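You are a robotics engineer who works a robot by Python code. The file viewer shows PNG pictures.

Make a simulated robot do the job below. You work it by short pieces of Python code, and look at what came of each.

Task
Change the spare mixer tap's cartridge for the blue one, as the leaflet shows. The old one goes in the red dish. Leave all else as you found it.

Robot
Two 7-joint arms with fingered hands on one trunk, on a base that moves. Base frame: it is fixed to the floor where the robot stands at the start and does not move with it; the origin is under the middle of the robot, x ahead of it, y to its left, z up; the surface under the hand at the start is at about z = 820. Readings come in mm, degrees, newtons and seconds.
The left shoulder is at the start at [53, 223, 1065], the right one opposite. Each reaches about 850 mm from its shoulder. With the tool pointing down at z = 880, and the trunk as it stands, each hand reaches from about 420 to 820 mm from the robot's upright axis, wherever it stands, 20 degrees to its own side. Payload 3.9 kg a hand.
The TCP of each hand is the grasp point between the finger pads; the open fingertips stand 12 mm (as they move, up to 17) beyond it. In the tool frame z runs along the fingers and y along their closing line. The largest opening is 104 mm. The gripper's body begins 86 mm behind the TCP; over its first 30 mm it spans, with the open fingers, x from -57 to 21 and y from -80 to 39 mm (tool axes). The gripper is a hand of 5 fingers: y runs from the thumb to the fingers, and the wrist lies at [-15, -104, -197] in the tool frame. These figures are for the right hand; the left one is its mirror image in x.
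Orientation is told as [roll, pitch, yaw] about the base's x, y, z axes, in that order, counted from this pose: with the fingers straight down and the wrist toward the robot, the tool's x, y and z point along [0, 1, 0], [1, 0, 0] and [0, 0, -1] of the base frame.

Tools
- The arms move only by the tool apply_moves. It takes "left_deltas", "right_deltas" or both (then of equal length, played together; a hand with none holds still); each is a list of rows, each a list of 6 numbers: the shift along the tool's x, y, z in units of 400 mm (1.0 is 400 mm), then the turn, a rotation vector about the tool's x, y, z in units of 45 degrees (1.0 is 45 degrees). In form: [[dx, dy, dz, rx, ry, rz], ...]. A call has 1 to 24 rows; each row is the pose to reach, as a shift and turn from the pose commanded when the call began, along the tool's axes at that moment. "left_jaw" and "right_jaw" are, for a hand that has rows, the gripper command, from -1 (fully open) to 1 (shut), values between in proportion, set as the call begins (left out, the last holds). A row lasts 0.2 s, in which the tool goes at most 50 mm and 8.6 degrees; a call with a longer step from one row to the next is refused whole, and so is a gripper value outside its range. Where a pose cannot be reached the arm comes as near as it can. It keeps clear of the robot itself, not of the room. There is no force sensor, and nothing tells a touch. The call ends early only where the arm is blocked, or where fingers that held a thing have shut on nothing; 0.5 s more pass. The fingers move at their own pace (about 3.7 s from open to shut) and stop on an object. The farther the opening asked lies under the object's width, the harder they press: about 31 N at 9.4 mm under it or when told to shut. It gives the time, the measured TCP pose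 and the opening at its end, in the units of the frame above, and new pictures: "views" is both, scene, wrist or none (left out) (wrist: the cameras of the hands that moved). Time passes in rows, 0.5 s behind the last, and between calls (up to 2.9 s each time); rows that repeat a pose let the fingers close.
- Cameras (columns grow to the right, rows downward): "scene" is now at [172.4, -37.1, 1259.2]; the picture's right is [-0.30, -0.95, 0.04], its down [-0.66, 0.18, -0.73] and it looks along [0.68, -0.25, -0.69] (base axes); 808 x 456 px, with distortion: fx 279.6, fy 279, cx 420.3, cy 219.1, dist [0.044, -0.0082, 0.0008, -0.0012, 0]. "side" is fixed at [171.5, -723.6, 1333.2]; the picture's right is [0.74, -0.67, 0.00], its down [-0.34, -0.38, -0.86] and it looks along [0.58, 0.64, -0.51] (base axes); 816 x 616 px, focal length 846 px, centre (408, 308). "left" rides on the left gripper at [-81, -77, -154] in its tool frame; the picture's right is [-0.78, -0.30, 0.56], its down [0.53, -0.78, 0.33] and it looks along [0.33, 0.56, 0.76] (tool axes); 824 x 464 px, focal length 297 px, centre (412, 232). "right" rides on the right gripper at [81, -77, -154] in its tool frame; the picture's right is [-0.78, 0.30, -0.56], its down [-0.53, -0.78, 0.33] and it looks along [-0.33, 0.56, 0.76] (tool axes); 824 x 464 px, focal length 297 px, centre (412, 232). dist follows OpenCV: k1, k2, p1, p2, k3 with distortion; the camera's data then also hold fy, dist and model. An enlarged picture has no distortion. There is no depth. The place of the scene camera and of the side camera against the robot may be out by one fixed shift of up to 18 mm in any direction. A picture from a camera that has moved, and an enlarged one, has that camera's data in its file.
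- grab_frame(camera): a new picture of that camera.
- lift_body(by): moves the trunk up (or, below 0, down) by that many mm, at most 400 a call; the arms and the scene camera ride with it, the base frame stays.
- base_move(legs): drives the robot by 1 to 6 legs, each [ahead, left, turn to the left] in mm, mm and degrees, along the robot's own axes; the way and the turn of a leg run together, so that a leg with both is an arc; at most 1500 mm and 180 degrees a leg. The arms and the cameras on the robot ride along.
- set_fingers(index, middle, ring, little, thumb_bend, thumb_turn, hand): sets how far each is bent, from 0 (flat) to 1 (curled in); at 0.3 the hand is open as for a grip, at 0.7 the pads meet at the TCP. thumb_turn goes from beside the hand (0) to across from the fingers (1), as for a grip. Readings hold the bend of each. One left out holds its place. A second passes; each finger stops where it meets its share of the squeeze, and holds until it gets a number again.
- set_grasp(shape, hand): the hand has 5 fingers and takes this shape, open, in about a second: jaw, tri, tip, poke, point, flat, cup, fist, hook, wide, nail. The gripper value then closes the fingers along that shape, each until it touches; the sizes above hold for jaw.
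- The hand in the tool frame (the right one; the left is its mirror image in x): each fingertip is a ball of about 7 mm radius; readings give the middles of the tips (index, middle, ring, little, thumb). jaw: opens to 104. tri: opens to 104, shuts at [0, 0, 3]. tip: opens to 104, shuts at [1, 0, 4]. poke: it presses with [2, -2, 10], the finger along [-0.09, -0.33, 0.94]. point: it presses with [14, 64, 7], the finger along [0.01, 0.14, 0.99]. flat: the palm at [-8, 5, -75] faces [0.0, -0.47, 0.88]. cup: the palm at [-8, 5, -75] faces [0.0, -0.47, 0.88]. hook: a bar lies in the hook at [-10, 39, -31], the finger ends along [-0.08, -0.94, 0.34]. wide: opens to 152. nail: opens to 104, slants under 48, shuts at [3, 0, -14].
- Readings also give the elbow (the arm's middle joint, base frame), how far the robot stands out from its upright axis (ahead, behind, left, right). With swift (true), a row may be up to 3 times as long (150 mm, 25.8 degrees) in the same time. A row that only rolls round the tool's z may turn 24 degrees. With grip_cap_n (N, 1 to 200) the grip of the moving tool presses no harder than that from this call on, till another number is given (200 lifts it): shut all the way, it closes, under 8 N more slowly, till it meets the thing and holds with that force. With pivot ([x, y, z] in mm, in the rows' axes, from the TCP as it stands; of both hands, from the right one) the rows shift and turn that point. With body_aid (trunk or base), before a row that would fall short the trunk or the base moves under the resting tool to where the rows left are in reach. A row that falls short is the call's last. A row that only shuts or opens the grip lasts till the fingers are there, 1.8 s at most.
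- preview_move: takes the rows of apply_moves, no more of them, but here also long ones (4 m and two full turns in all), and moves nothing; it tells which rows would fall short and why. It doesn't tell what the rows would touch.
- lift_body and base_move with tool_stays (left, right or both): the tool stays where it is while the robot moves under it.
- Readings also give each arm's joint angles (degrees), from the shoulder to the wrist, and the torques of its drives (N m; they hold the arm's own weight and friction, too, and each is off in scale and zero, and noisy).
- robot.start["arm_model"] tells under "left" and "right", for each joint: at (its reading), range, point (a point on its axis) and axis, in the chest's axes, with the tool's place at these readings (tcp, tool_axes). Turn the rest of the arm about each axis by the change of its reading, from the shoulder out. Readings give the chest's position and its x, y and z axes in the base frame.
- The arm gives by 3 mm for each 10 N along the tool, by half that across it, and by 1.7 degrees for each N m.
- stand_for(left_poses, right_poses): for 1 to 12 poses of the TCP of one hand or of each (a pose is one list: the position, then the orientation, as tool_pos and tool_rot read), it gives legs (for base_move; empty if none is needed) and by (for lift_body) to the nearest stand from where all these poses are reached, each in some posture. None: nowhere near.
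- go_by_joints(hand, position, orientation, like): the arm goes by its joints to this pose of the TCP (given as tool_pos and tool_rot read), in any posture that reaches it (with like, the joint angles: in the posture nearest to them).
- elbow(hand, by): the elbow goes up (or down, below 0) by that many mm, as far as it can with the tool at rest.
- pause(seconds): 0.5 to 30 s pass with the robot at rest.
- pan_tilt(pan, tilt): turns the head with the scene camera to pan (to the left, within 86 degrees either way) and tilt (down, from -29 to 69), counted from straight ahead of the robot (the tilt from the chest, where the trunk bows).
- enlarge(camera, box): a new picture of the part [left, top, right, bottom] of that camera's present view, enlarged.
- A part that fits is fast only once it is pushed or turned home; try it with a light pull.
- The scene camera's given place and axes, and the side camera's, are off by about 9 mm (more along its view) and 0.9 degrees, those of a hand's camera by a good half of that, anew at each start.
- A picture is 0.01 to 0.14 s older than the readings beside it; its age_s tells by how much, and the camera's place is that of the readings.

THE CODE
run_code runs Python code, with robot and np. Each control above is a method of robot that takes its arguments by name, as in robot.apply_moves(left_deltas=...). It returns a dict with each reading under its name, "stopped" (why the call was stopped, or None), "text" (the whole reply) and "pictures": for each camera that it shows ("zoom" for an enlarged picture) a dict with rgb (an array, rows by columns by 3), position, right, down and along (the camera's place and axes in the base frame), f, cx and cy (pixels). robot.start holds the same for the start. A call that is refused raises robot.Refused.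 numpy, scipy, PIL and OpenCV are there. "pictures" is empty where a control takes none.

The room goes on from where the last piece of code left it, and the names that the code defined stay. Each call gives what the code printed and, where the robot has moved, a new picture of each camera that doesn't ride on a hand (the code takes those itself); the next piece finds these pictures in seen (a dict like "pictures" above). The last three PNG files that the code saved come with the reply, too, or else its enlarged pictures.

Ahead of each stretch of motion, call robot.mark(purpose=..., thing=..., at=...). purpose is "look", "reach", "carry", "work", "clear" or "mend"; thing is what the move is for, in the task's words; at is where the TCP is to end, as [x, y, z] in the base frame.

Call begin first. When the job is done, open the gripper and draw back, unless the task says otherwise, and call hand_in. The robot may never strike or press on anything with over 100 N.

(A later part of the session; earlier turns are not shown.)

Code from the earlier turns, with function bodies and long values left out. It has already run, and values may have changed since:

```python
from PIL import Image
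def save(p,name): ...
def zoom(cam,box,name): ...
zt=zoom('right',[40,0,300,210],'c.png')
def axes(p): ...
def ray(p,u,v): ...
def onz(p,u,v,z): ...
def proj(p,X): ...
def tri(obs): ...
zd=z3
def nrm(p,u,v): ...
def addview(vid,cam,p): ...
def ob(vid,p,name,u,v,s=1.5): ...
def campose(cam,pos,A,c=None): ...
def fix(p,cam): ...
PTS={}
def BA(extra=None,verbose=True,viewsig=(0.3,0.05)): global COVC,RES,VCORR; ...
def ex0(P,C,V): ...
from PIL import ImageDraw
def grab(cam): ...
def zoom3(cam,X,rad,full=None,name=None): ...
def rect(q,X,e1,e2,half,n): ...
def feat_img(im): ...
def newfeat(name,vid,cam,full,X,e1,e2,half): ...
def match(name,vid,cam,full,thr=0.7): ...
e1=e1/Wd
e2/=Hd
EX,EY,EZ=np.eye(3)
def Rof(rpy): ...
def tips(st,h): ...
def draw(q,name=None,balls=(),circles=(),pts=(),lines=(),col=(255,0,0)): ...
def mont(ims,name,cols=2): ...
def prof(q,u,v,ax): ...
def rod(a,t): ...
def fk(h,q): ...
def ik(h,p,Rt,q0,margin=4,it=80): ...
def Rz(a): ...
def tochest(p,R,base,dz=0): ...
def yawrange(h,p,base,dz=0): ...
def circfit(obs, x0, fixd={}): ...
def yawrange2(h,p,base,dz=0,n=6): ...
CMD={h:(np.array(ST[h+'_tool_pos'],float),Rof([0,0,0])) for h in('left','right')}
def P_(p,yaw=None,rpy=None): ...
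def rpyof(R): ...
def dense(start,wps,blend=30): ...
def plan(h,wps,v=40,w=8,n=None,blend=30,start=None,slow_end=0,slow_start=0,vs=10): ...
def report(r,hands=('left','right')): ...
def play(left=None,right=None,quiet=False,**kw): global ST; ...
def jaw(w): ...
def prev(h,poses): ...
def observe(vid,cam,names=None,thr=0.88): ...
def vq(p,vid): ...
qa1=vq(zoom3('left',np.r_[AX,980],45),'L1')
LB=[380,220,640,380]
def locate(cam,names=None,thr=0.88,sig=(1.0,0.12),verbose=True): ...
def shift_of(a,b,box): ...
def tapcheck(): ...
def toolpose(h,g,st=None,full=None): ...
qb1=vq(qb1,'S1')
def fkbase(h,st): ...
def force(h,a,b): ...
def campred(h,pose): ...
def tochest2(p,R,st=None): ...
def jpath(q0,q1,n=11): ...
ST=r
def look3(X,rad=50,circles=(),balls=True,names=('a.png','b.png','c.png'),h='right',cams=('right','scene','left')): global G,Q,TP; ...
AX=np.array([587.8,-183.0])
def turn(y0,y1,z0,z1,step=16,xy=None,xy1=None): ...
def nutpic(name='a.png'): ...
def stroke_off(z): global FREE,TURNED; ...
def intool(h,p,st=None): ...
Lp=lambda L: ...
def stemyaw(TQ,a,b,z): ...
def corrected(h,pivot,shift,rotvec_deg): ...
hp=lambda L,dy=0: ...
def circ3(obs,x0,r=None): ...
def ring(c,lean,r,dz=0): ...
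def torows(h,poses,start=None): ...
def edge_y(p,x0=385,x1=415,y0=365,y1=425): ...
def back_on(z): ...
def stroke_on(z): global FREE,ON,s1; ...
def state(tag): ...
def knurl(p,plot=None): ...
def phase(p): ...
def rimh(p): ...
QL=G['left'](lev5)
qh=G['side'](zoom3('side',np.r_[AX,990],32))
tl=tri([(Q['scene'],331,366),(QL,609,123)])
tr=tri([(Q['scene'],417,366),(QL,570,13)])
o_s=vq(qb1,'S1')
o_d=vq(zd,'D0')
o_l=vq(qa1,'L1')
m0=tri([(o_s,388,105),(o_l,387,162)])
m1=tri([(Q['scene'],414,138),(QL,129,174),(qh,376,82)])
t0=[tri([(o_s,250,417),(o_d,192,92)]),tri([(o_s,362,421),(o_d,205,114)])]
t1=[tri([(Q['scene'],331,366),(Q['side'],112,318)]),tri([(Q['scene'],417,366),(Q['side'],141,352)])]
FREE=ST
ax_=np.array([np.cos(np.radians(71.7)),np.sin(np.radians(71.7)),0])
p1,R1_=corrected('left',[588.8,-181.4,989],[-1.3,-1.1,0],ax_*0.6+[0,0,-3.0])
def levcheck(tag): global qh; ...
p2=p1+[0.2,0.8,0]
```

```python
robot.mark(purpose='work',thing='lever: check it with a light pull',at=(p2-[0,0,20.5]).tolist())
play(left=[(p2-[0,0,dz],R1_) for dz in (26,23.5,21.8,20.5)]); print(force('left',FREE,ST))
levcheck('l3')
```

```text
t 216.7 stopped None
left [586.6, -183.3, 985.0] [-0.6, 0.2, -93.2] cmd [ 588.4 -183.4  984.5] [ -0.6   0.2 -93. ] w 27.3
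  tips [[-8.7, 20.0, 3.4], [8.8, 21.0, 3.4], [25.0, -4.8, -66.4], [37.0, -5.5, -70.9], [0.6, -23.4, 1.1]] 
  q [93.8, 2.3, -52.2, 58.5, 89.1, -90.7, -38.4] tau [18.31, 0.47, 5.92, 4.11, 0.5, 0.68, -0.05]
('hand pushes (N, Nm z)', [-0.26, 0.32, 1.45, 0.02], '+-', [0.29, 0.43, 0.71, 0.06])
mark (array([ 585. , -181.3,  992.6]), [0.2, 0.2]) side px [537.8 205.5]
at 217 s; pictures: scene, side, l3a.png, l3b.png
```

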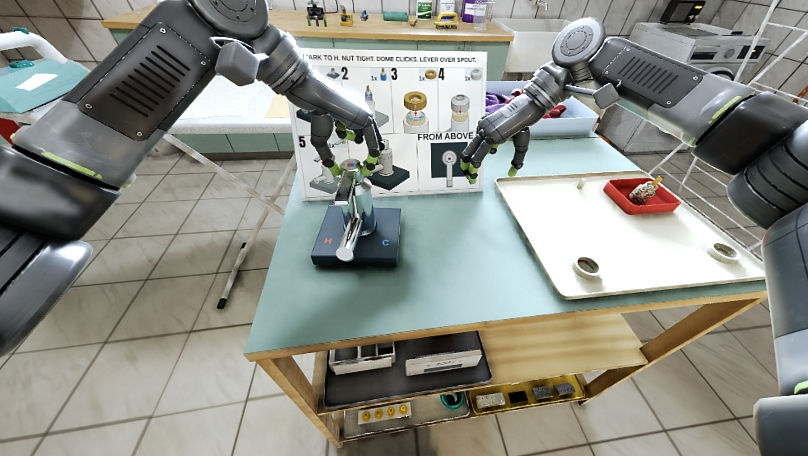

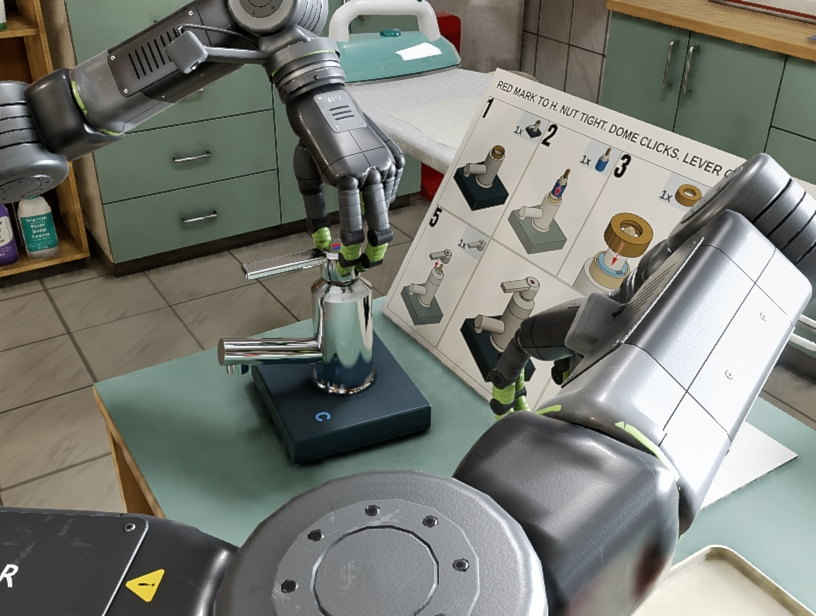

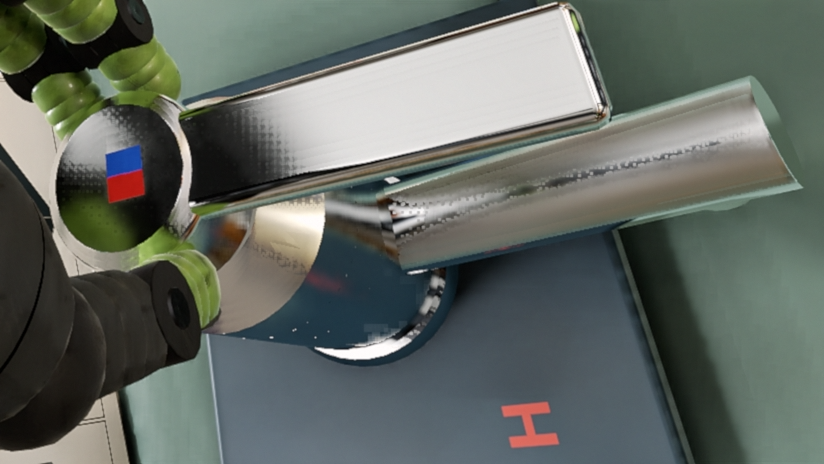

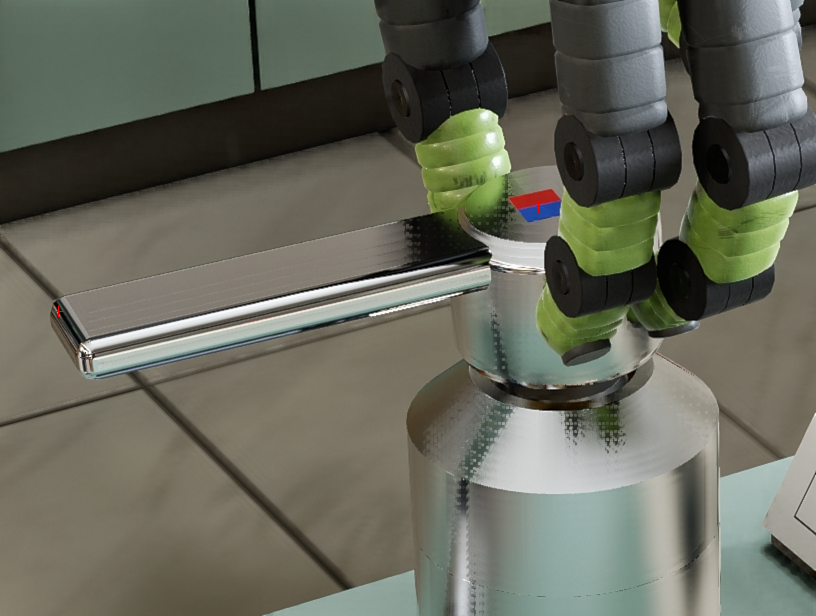

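```python
play(left=[(p2-[0,0,dz],R1_) for dz in (19.8,19.2)]); print(force('left',FREE,ST))
levcheck('l4')
```

```text
t 217.1 stopped None
left [586.3, -182.5, 987.5] [-0.6, 0.2, -93.2] cmd [ 588.4 -183.4  985.8] [ -0.6   0.2 -93. ] w 27.3
  tips [[-8.7, 20.0, 3.4], [8.8, 21.0, 3.4], [25.0, -4.8, -66.4], [37.0, -5.5, -70.9], [0.6, -23.4, 1.1]] 
  q [93.9, 2.2, -52.1, 58.2, 89.2, -90.8, -38.5] tau [18.88, -0.47, 5.44, 2.97, 0.3, 0.76, -0.23]
('hand pushes (N, Nm z)', [1.15, -0.16, 0.03, -0.12], '+-', [0.29, 0.43, 0.71, 0.06])
mark (array([ 585.1, -180.9,  994.4]), [0.2, 0.2]) side px [536.5 195.4]
at 217 s; pictures: scene, side, l4a.png, l4b.png
```

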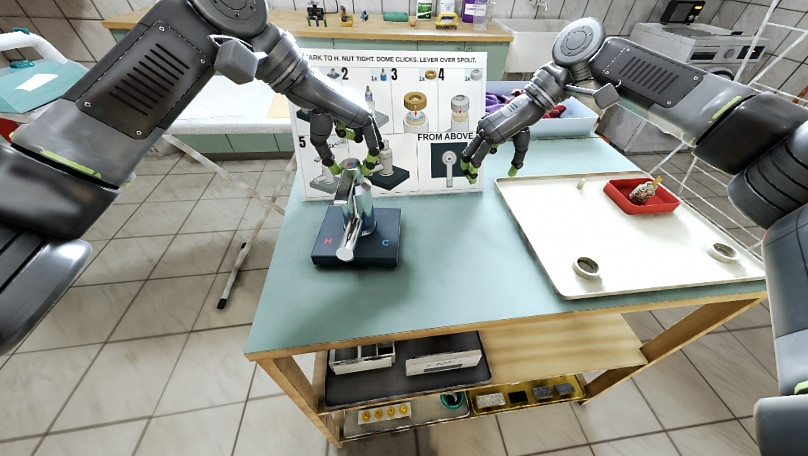

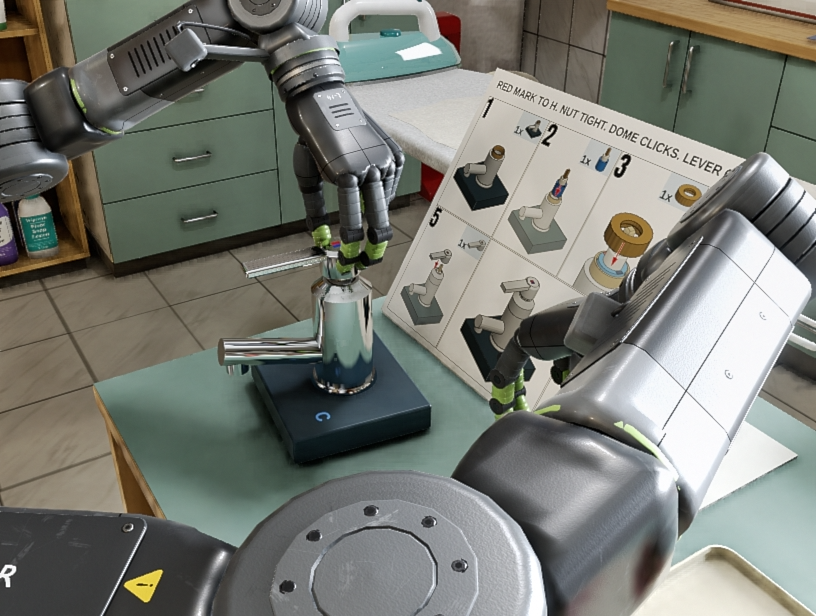

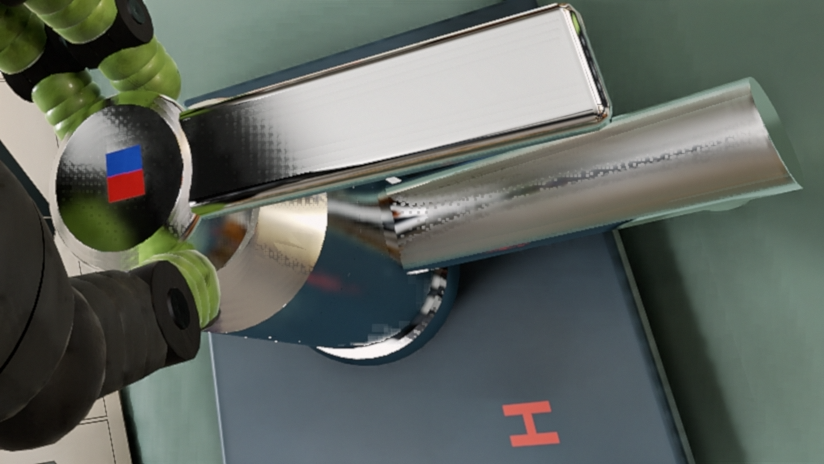

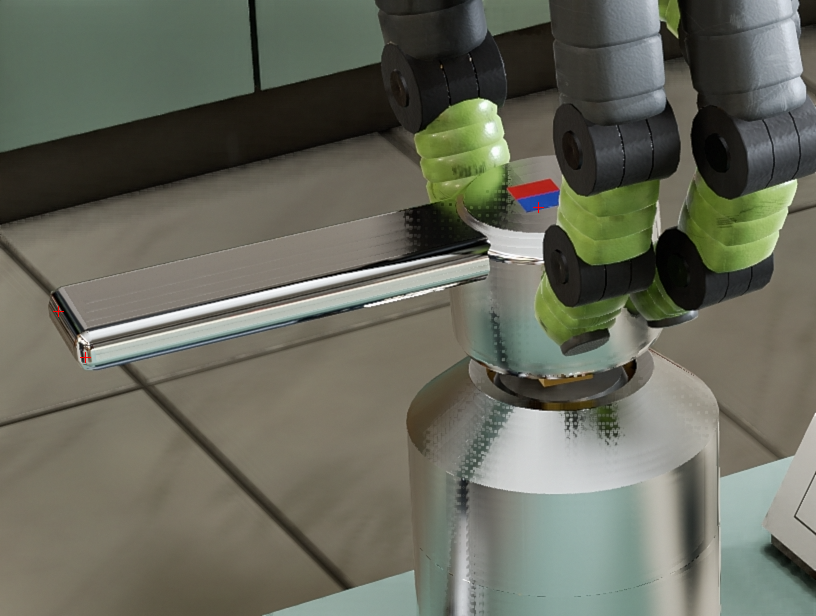

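```python
p2=p1+[0.0,0.7,0]
robot.mark(purpose='work',thing='lever: lift it clear and press it home again',at=(p2-[0,0,34]).tolist())
play(left=[(p2-[0,0,dz],R1_) for dz in (15,9,4,2)],grip_cap_n=35,quiet=True); FREE=ST
qq=G['side'](zoom3('side',np.r_[AX+[-25,8],975],60)); draw(qq,'l5h.png')
play(left=[(p2-[0,0,dz],R1_) for dz in (4,7,11,15,19,22,25,28,31,33,34.3,34.3)]); print(force('left',FREE,ST))
levcheck('l5'); tapcheck()
```

```text
t 220.8 stopped None
left [586.7, -182.8, 982.8] [-0.2, -0.1, -93.1] cmd [ 588.2 -183.5  970.7] [ -0.6   0.2 -93. ] w 25.7
  tips [[-9.2, 20.4, 3.2], [8.8, 21.0, 3.4], [25.0, -4.8, -66.4], [37.0, -5.5, -70.9], [-0.3, -22.1, 0.9]] 
  q [93.1, 2.2, -51.7, 58.6, 88.4, -90.4, -38.8] tau [7.78, -0.57, -0.12, 1.67, -0.57, -0.46, -0.32]
('hand pushes (N, Nm z)', [-0.17, -2.43, -19.61, -0.02], '+-', [0.28, 0.44, 0.7, 0.06])
mark (array([ 585. , -181.1,  992.2]), [0.2, 0.2]) side px [537.  207.4]
tap check {'Hm': [-0.0, 0.1], 'Cm': [0.0, 0.0], 'f23': [-0.1, 0.0], 'f22': [0.0, 0.1], 'f18': None}
at 221 s; pictures: scene, side, l5h.png, l5a.png, l5b.png
```

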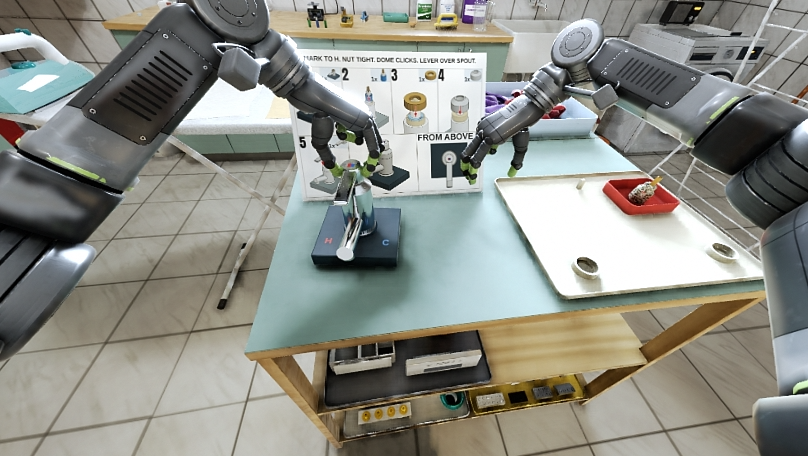

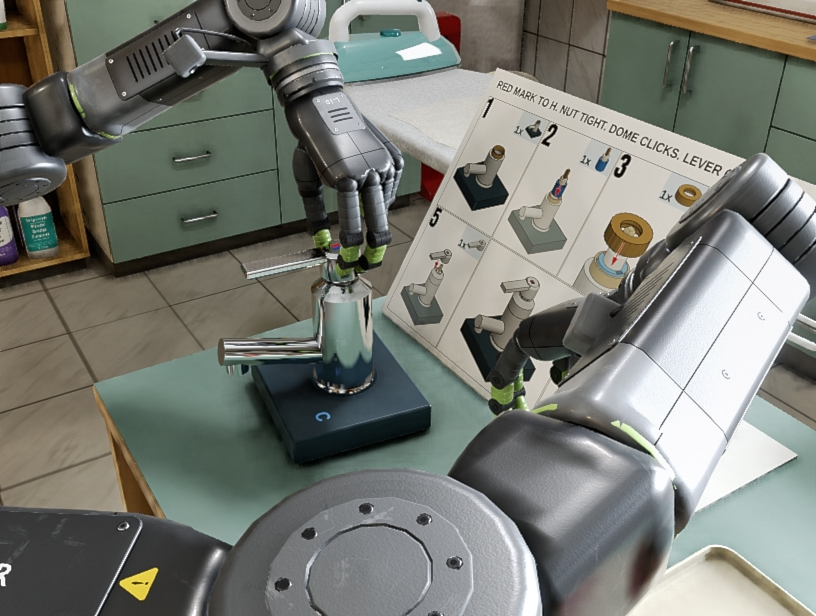

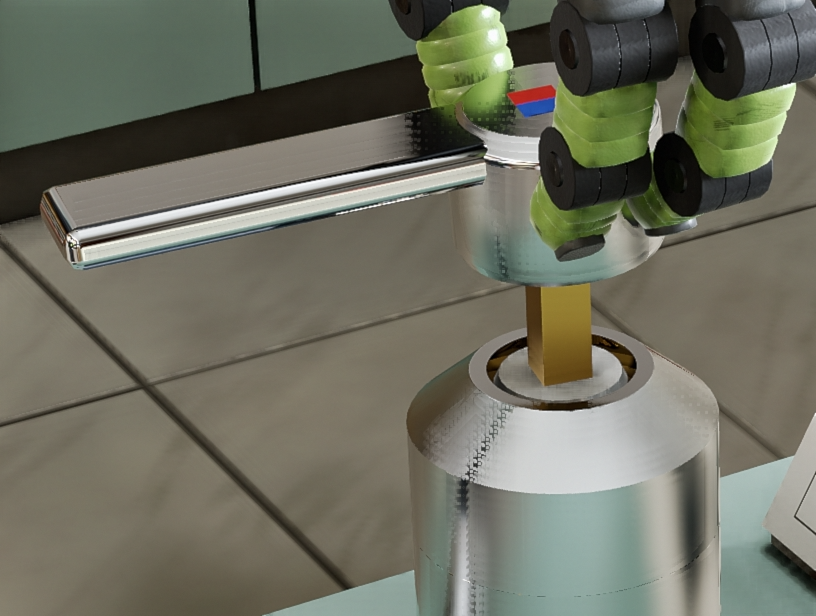

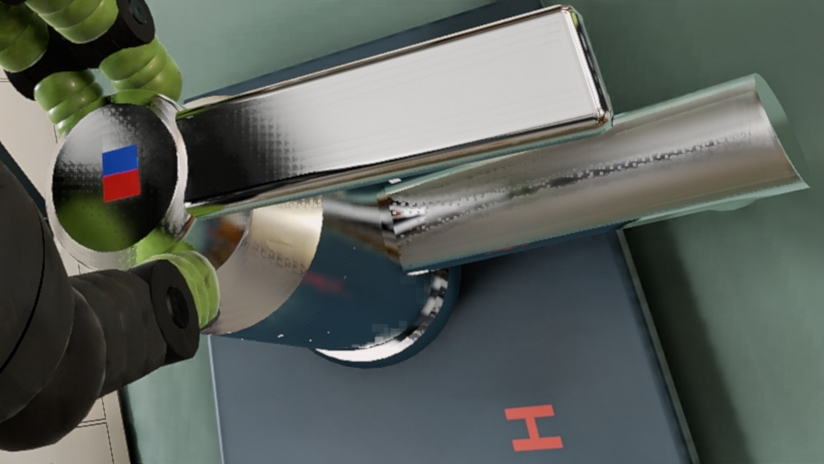

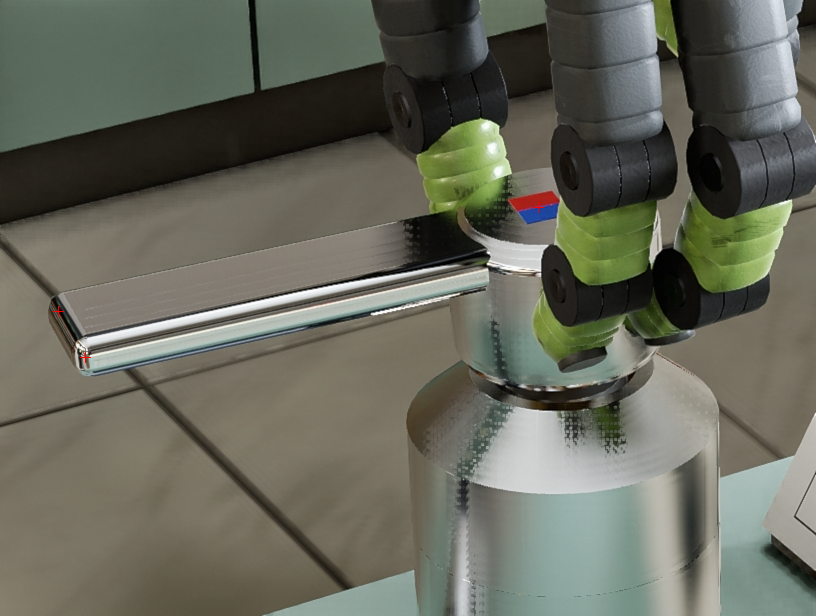

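```python
robot.mark(purpose='work',thing='lever: check it with a light pull',at=(p2-[0,0,20.4]).tolist())
play(left=[(p2-[0,0,dz],R1_) for dz in (30,26,23,21.4,20.4,20.4)]); print(force('left',FREE,ST))
levcheck('l6')
```

```text
t 222.1 stopped None
left [587.3, -183.8, 985.9] [-0.7, 0.3, -93.1] cmd [ 588.2 -183.5  984.6] [ -0.6   0.2 -93. ] w 25.2
  tips [[-9.1, 20.9, 3.3], [8.8, 21.0, 3.4], [25.0, -4.8, -66.4], [37.0, -5.5, -70.9], [-0.3, -22.1, 0.9]] 
  q [93.6, 1.9, -51.5, 58.1, 88.5, -91.1, -38.5] tau [19.01, -0.25, 5.73, 3.71, 0.37, 1.06, -0.22]
('hand pushes (N, Nm z)', [2.0, -0.93, 0.74, -0.02], '+-', [0.29, 0.43, 0.71, 0.06])
mark (array([ 585.3, -181.3,  992.7]), [0.0, 0.0]) side px [540.  204.2]
at 222 s; pictures: scene, side, l6a.png, l6b.png
```

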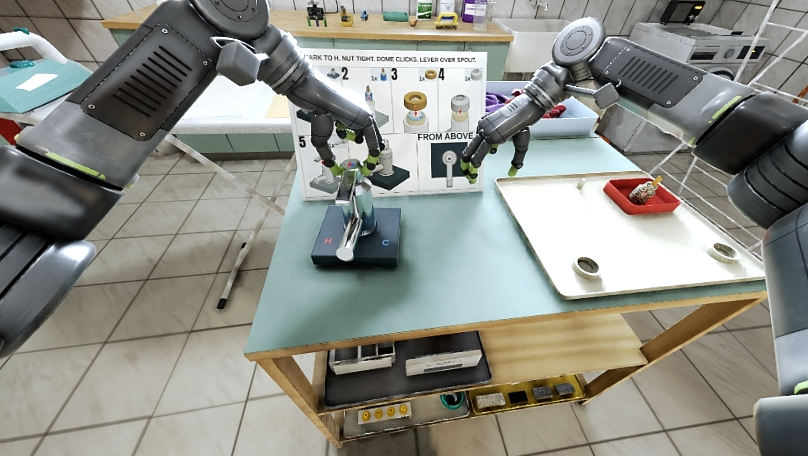

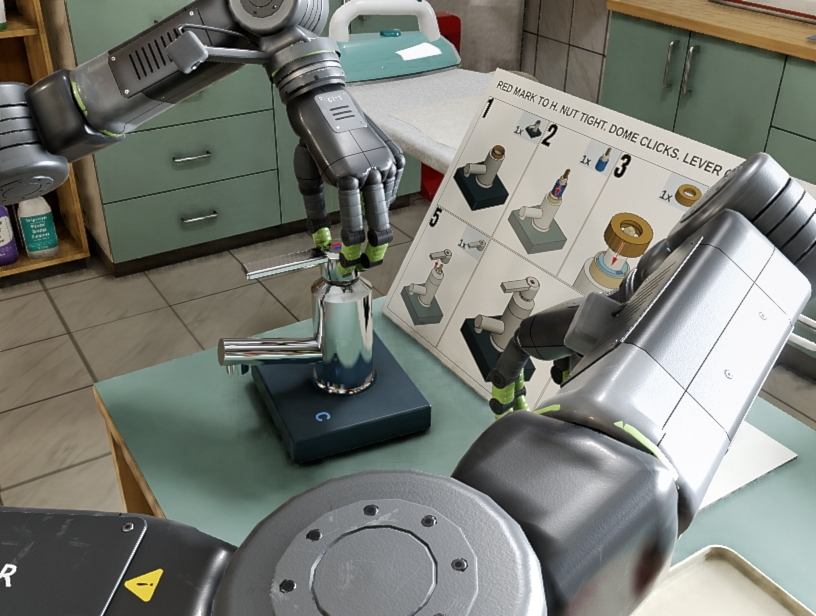

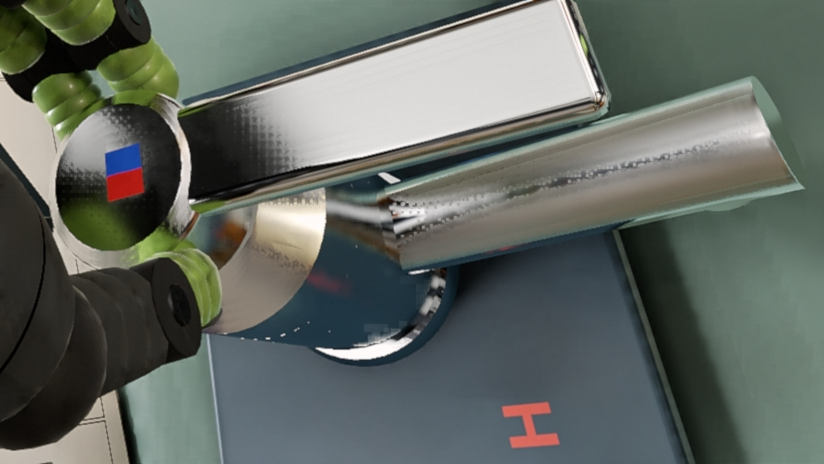

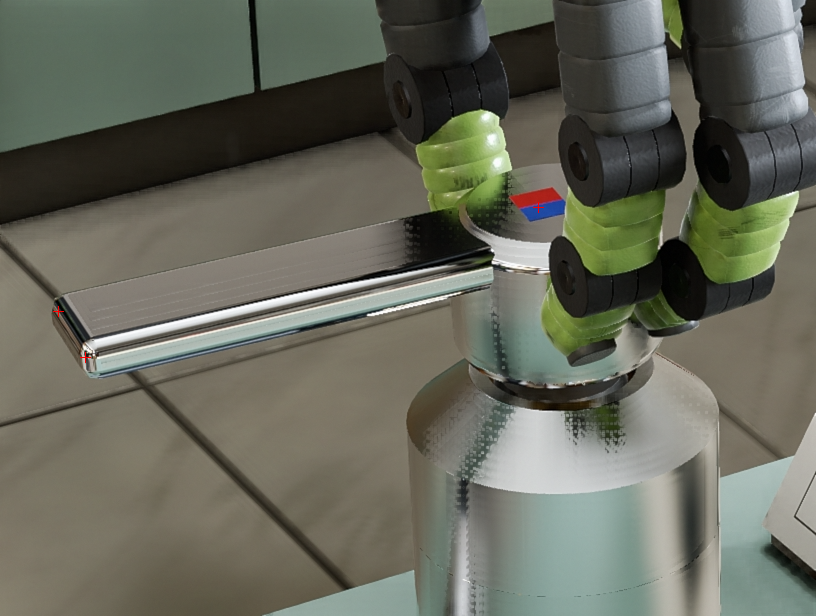

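```python
gR=locate('right'); hd=np.array([np.cos(np.radians(161.7)),np.sin(np.radians(161.7)),0]); sd=np.cross(hd,EZ)
def gridrect(q,X,half,n=900):
    im=Image.fromarray(rect(q,X,-hd,-EZ,half,n)); d=ImageDraw.Draw(im)
    for k in np.arange(-half,half,10): 
        u=(k+half)/2/half*n; d.line([u,0,u,n],fill=(255,0,0)); d.line([0,u,n,u],fill=(255,0,0))
    return im
qr2=gR(zoom3('right',np.r_[AX,975],45))
X=np.r_[AX,975]
mont([gridrect(qr2,X,40),gridrect(vq(zt,'R0'),X,40)],'m1.png')
X2=X+40*hd-10*sd
mont([gridrect(vq(zd,'D0'),X2,60),gridrect(vq(zt,'R0'),X2,60)],'m2.png')
Xl=(PTS['f18']); q5=G['side'](zoom3('side',Xl+45*e1,75)); Image.fromarray(rect(q5,Xl+50*e1+10*e2,e1,e2,90,1200)).save('m3.png')
```

```text
right located by 14 shift [-0.4  0.8  1.2] rot [-0.01, 0.02, -0.15] rms 0.46
at 222 s; pictures: m1.png, m2.png, m3.png
```

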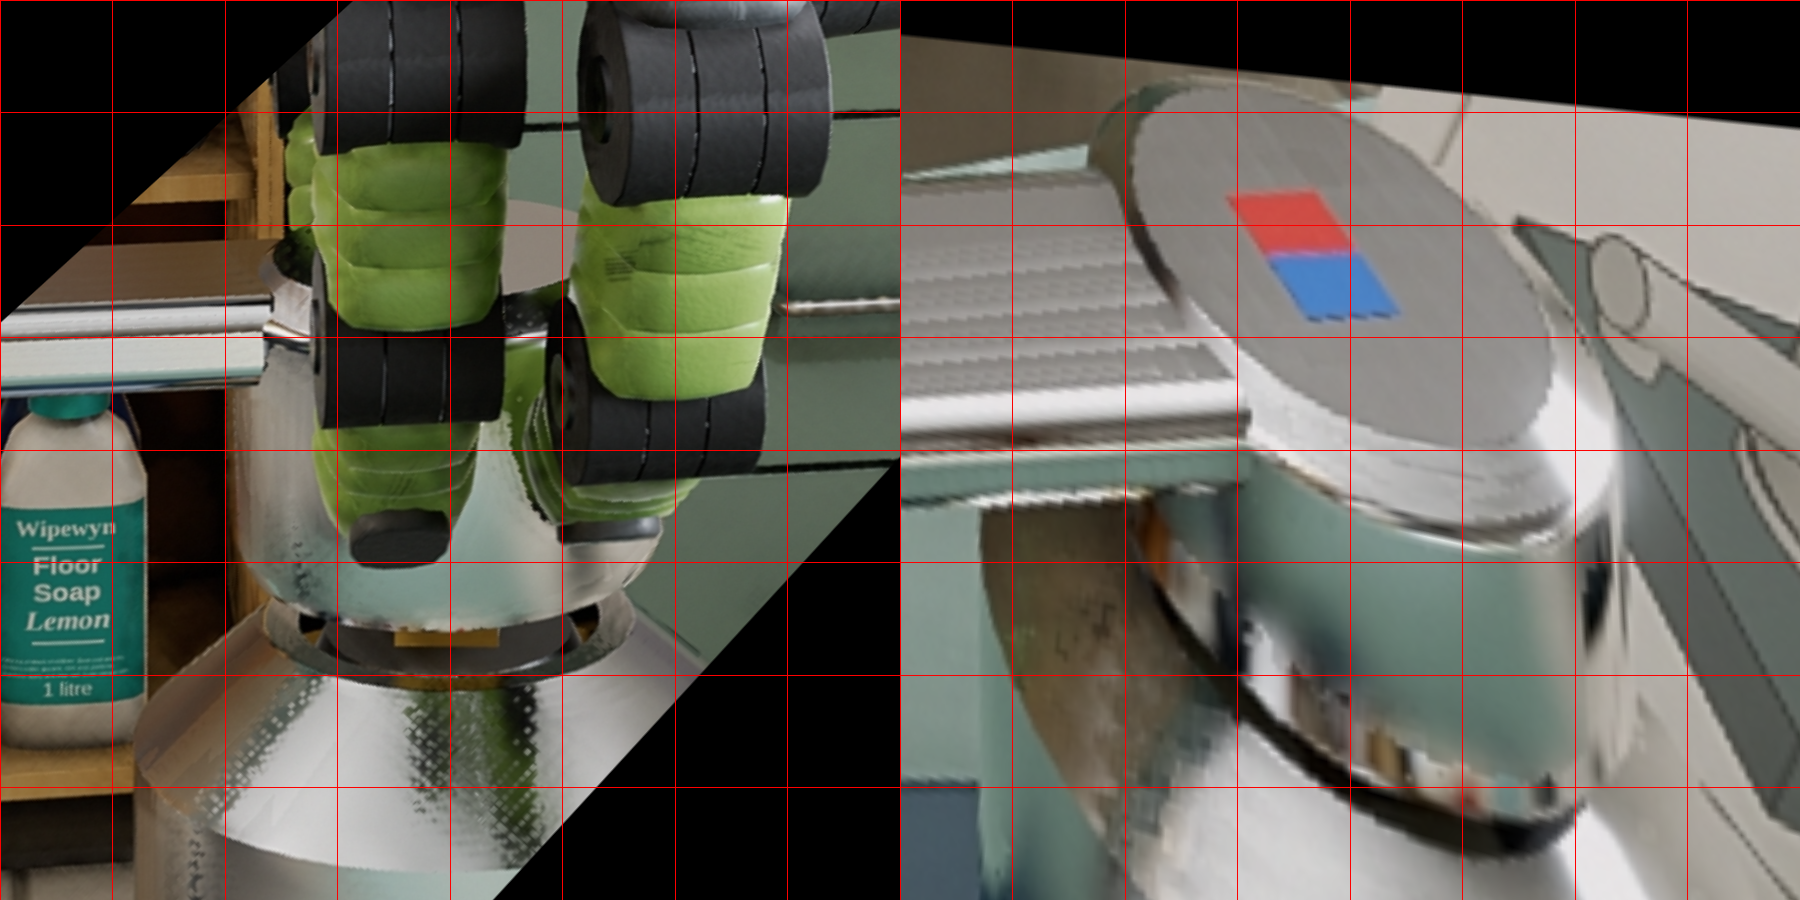

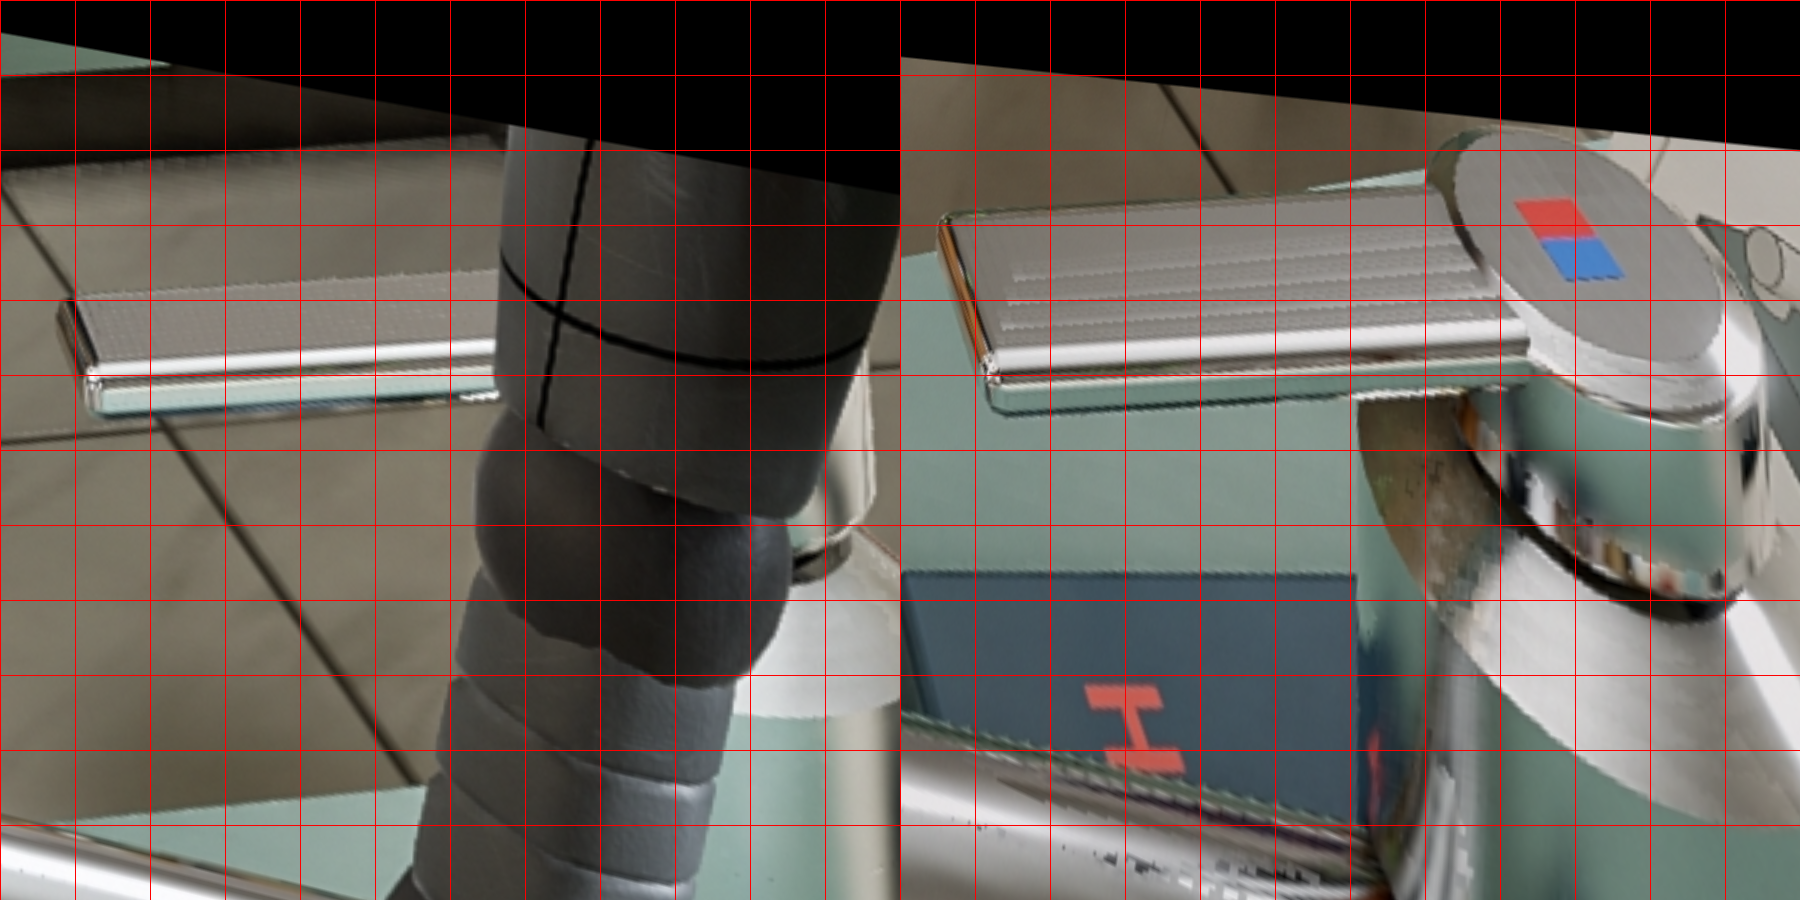

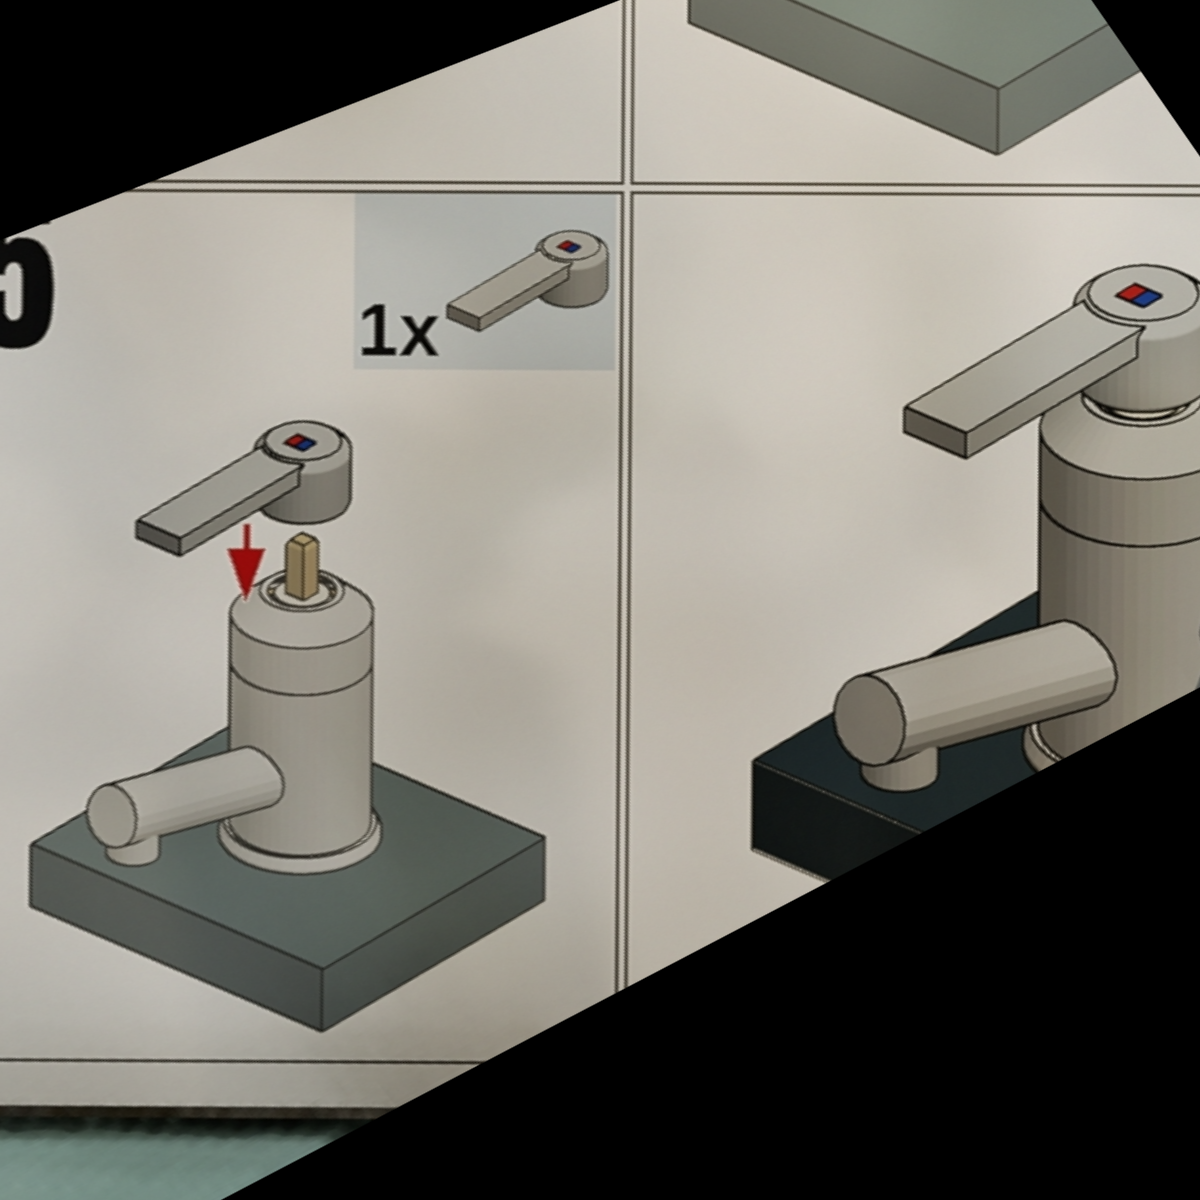

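```python
robot.mark(purpose='work',thing='lever: seat it',at=(p2-[0,0,23]).tolist())
play(left=[(p2-[0,0,dz],R1_) for dz in (22,23.2)],quiet=True)
robot.mark(purpose='clear',thing='lever',at=[560,0,1070])
play(left=[CMD['left']],left_jaw=jaw(56),quiet=True); print(ST['left_gripper_width'])
levcheck('l7')
p0,R0_=CMD['left']
pl=plan('left',[(p0+[0,0,70],R0_),P_([570,0,1060],-80)],v=38,blend=25,slow_start=5)
pv=robot.preview_move(left_deltas=torows('left',pl))['text']; print(pv)
if 'every row' in pv and ST['left_gripper_width']>50:
    play(left=pl,left_jaw=-1)
    gS=locate('scene'); gD=locate('side'); gL=locate('left'); tapcheck()
    draw(gD(zoom3('side',np.r_[AX+[-35,12],945],85)),'f1.png',pts=[m0[0],t0[0][0],t0[1][0]])
    draw(gS(zoom3('scene',np.r_[AX+[-35,12],930],100)),'f2.png',pts=[m0[0],t0[0][0],t0[1][0]])
    draw(gS(zoom3('scene',[480,-720,840],230)),'f3.png')
```

```text
55.8
mark (array([ 585. , -181. ,  992.2]), [0.0, 0.0]) side px [537.6 206.5]
every row is in reach
left fingertips at the last pose, as now bent (base frame): [[566.0, -35.0, 1057.0], [583.0, -32.0, 1057.0], [592.0, 12.0, 1117.0], [603.0, 15.0, 1124.0], [563.0, 36.0, 1058.0]]
t 226.5 stopped None
left [568.6, 1.2, 1060.6] [0.1, 0.0, -80.2] cmd [ 570.    0. 1060.] [  0.   0. -80.] w 98.6
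  tips [[-8.3, 58.2, 2.9], [8.5, 58.1, 4.8], [25.1, -6.4, -55.3], [35.9, -9.1, -62.6], [0.0, -59.4, 1.2]] 
  q [96.5, 28.0, -46.8, 77.2, 97.5, -98.5, -27.4] tau [16.41, 0.11, 5.32, 1.84, 0.31, 0.56, -0.24]
scene located by 26 shift [-0.1  0.1 -0.1] rot [0.01, 0.0, -0.0] rms 0.17
side located by 18 shift [0.  0.1 0. ] rot [-0.01, 0.01, -0.0] rms 0.1
left located by 15 shift [-1.2  0.7  0.4] rot [-0.01, -0.01, 0.06] rms 0.29
tap check {'Hm': [0.1, -0.0], 'Cm': [0.1, -0.0], 'f23': [-0.0, -0.0], 'f22': [0.0, 0.0], 'f18': [0.1, -0.0]}
at 227 s; pictures: scene, side, f1.png, f2.png, f3.png
```

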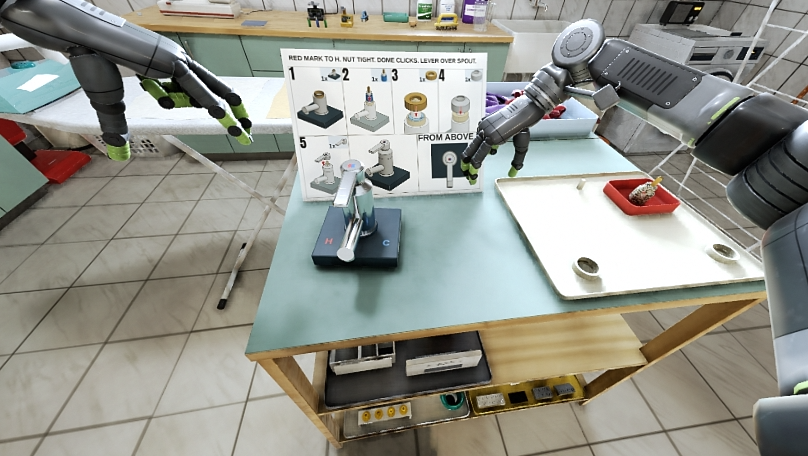

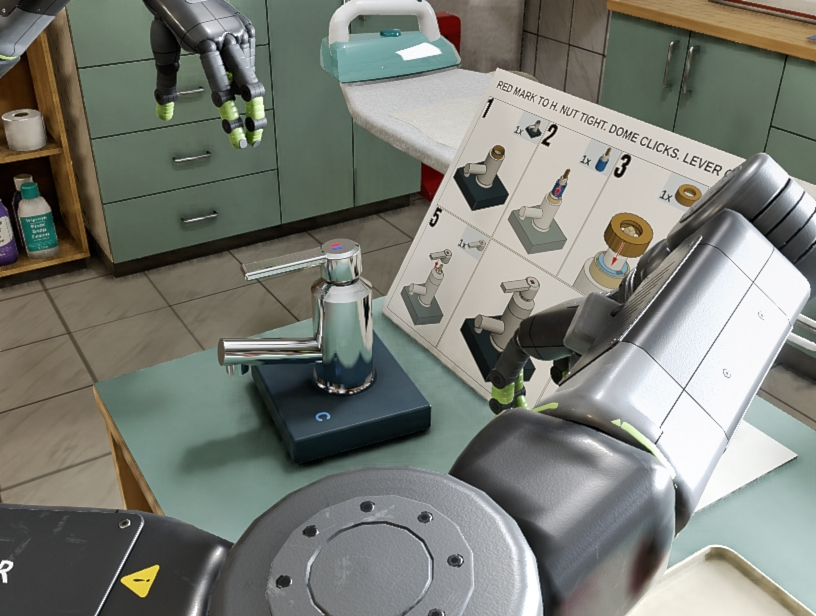

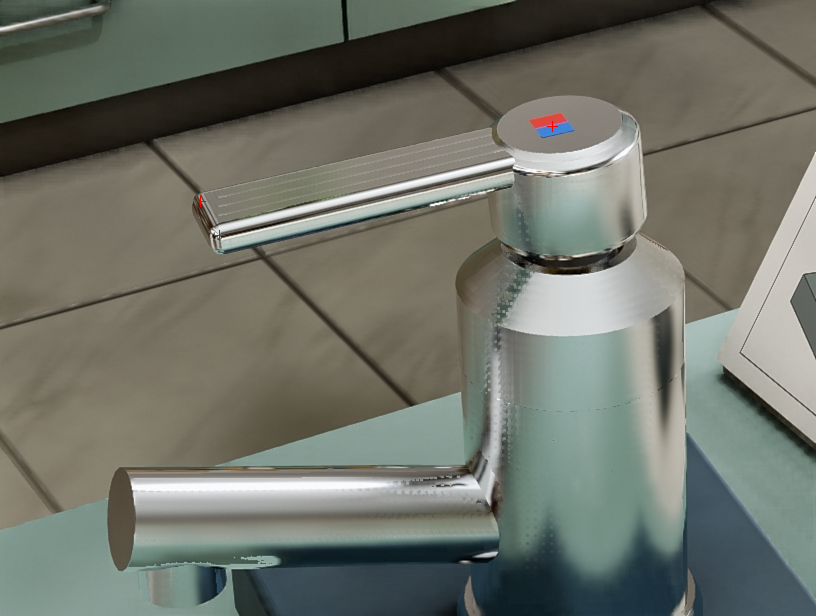

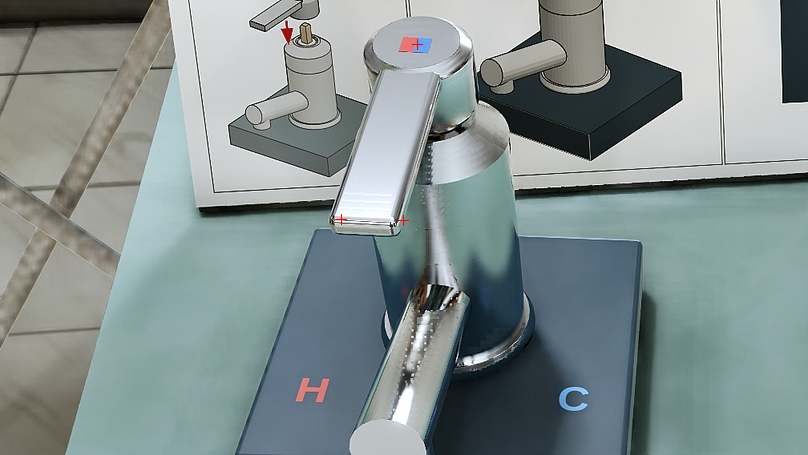

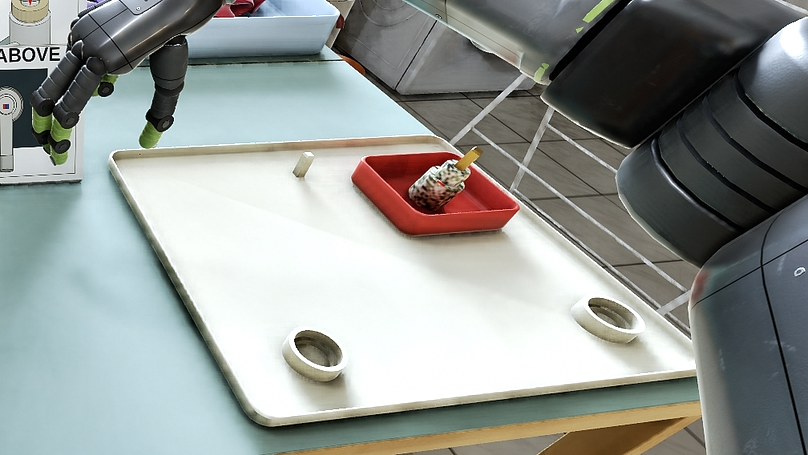

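Request:
hand_in()

```text
Handed in.
```

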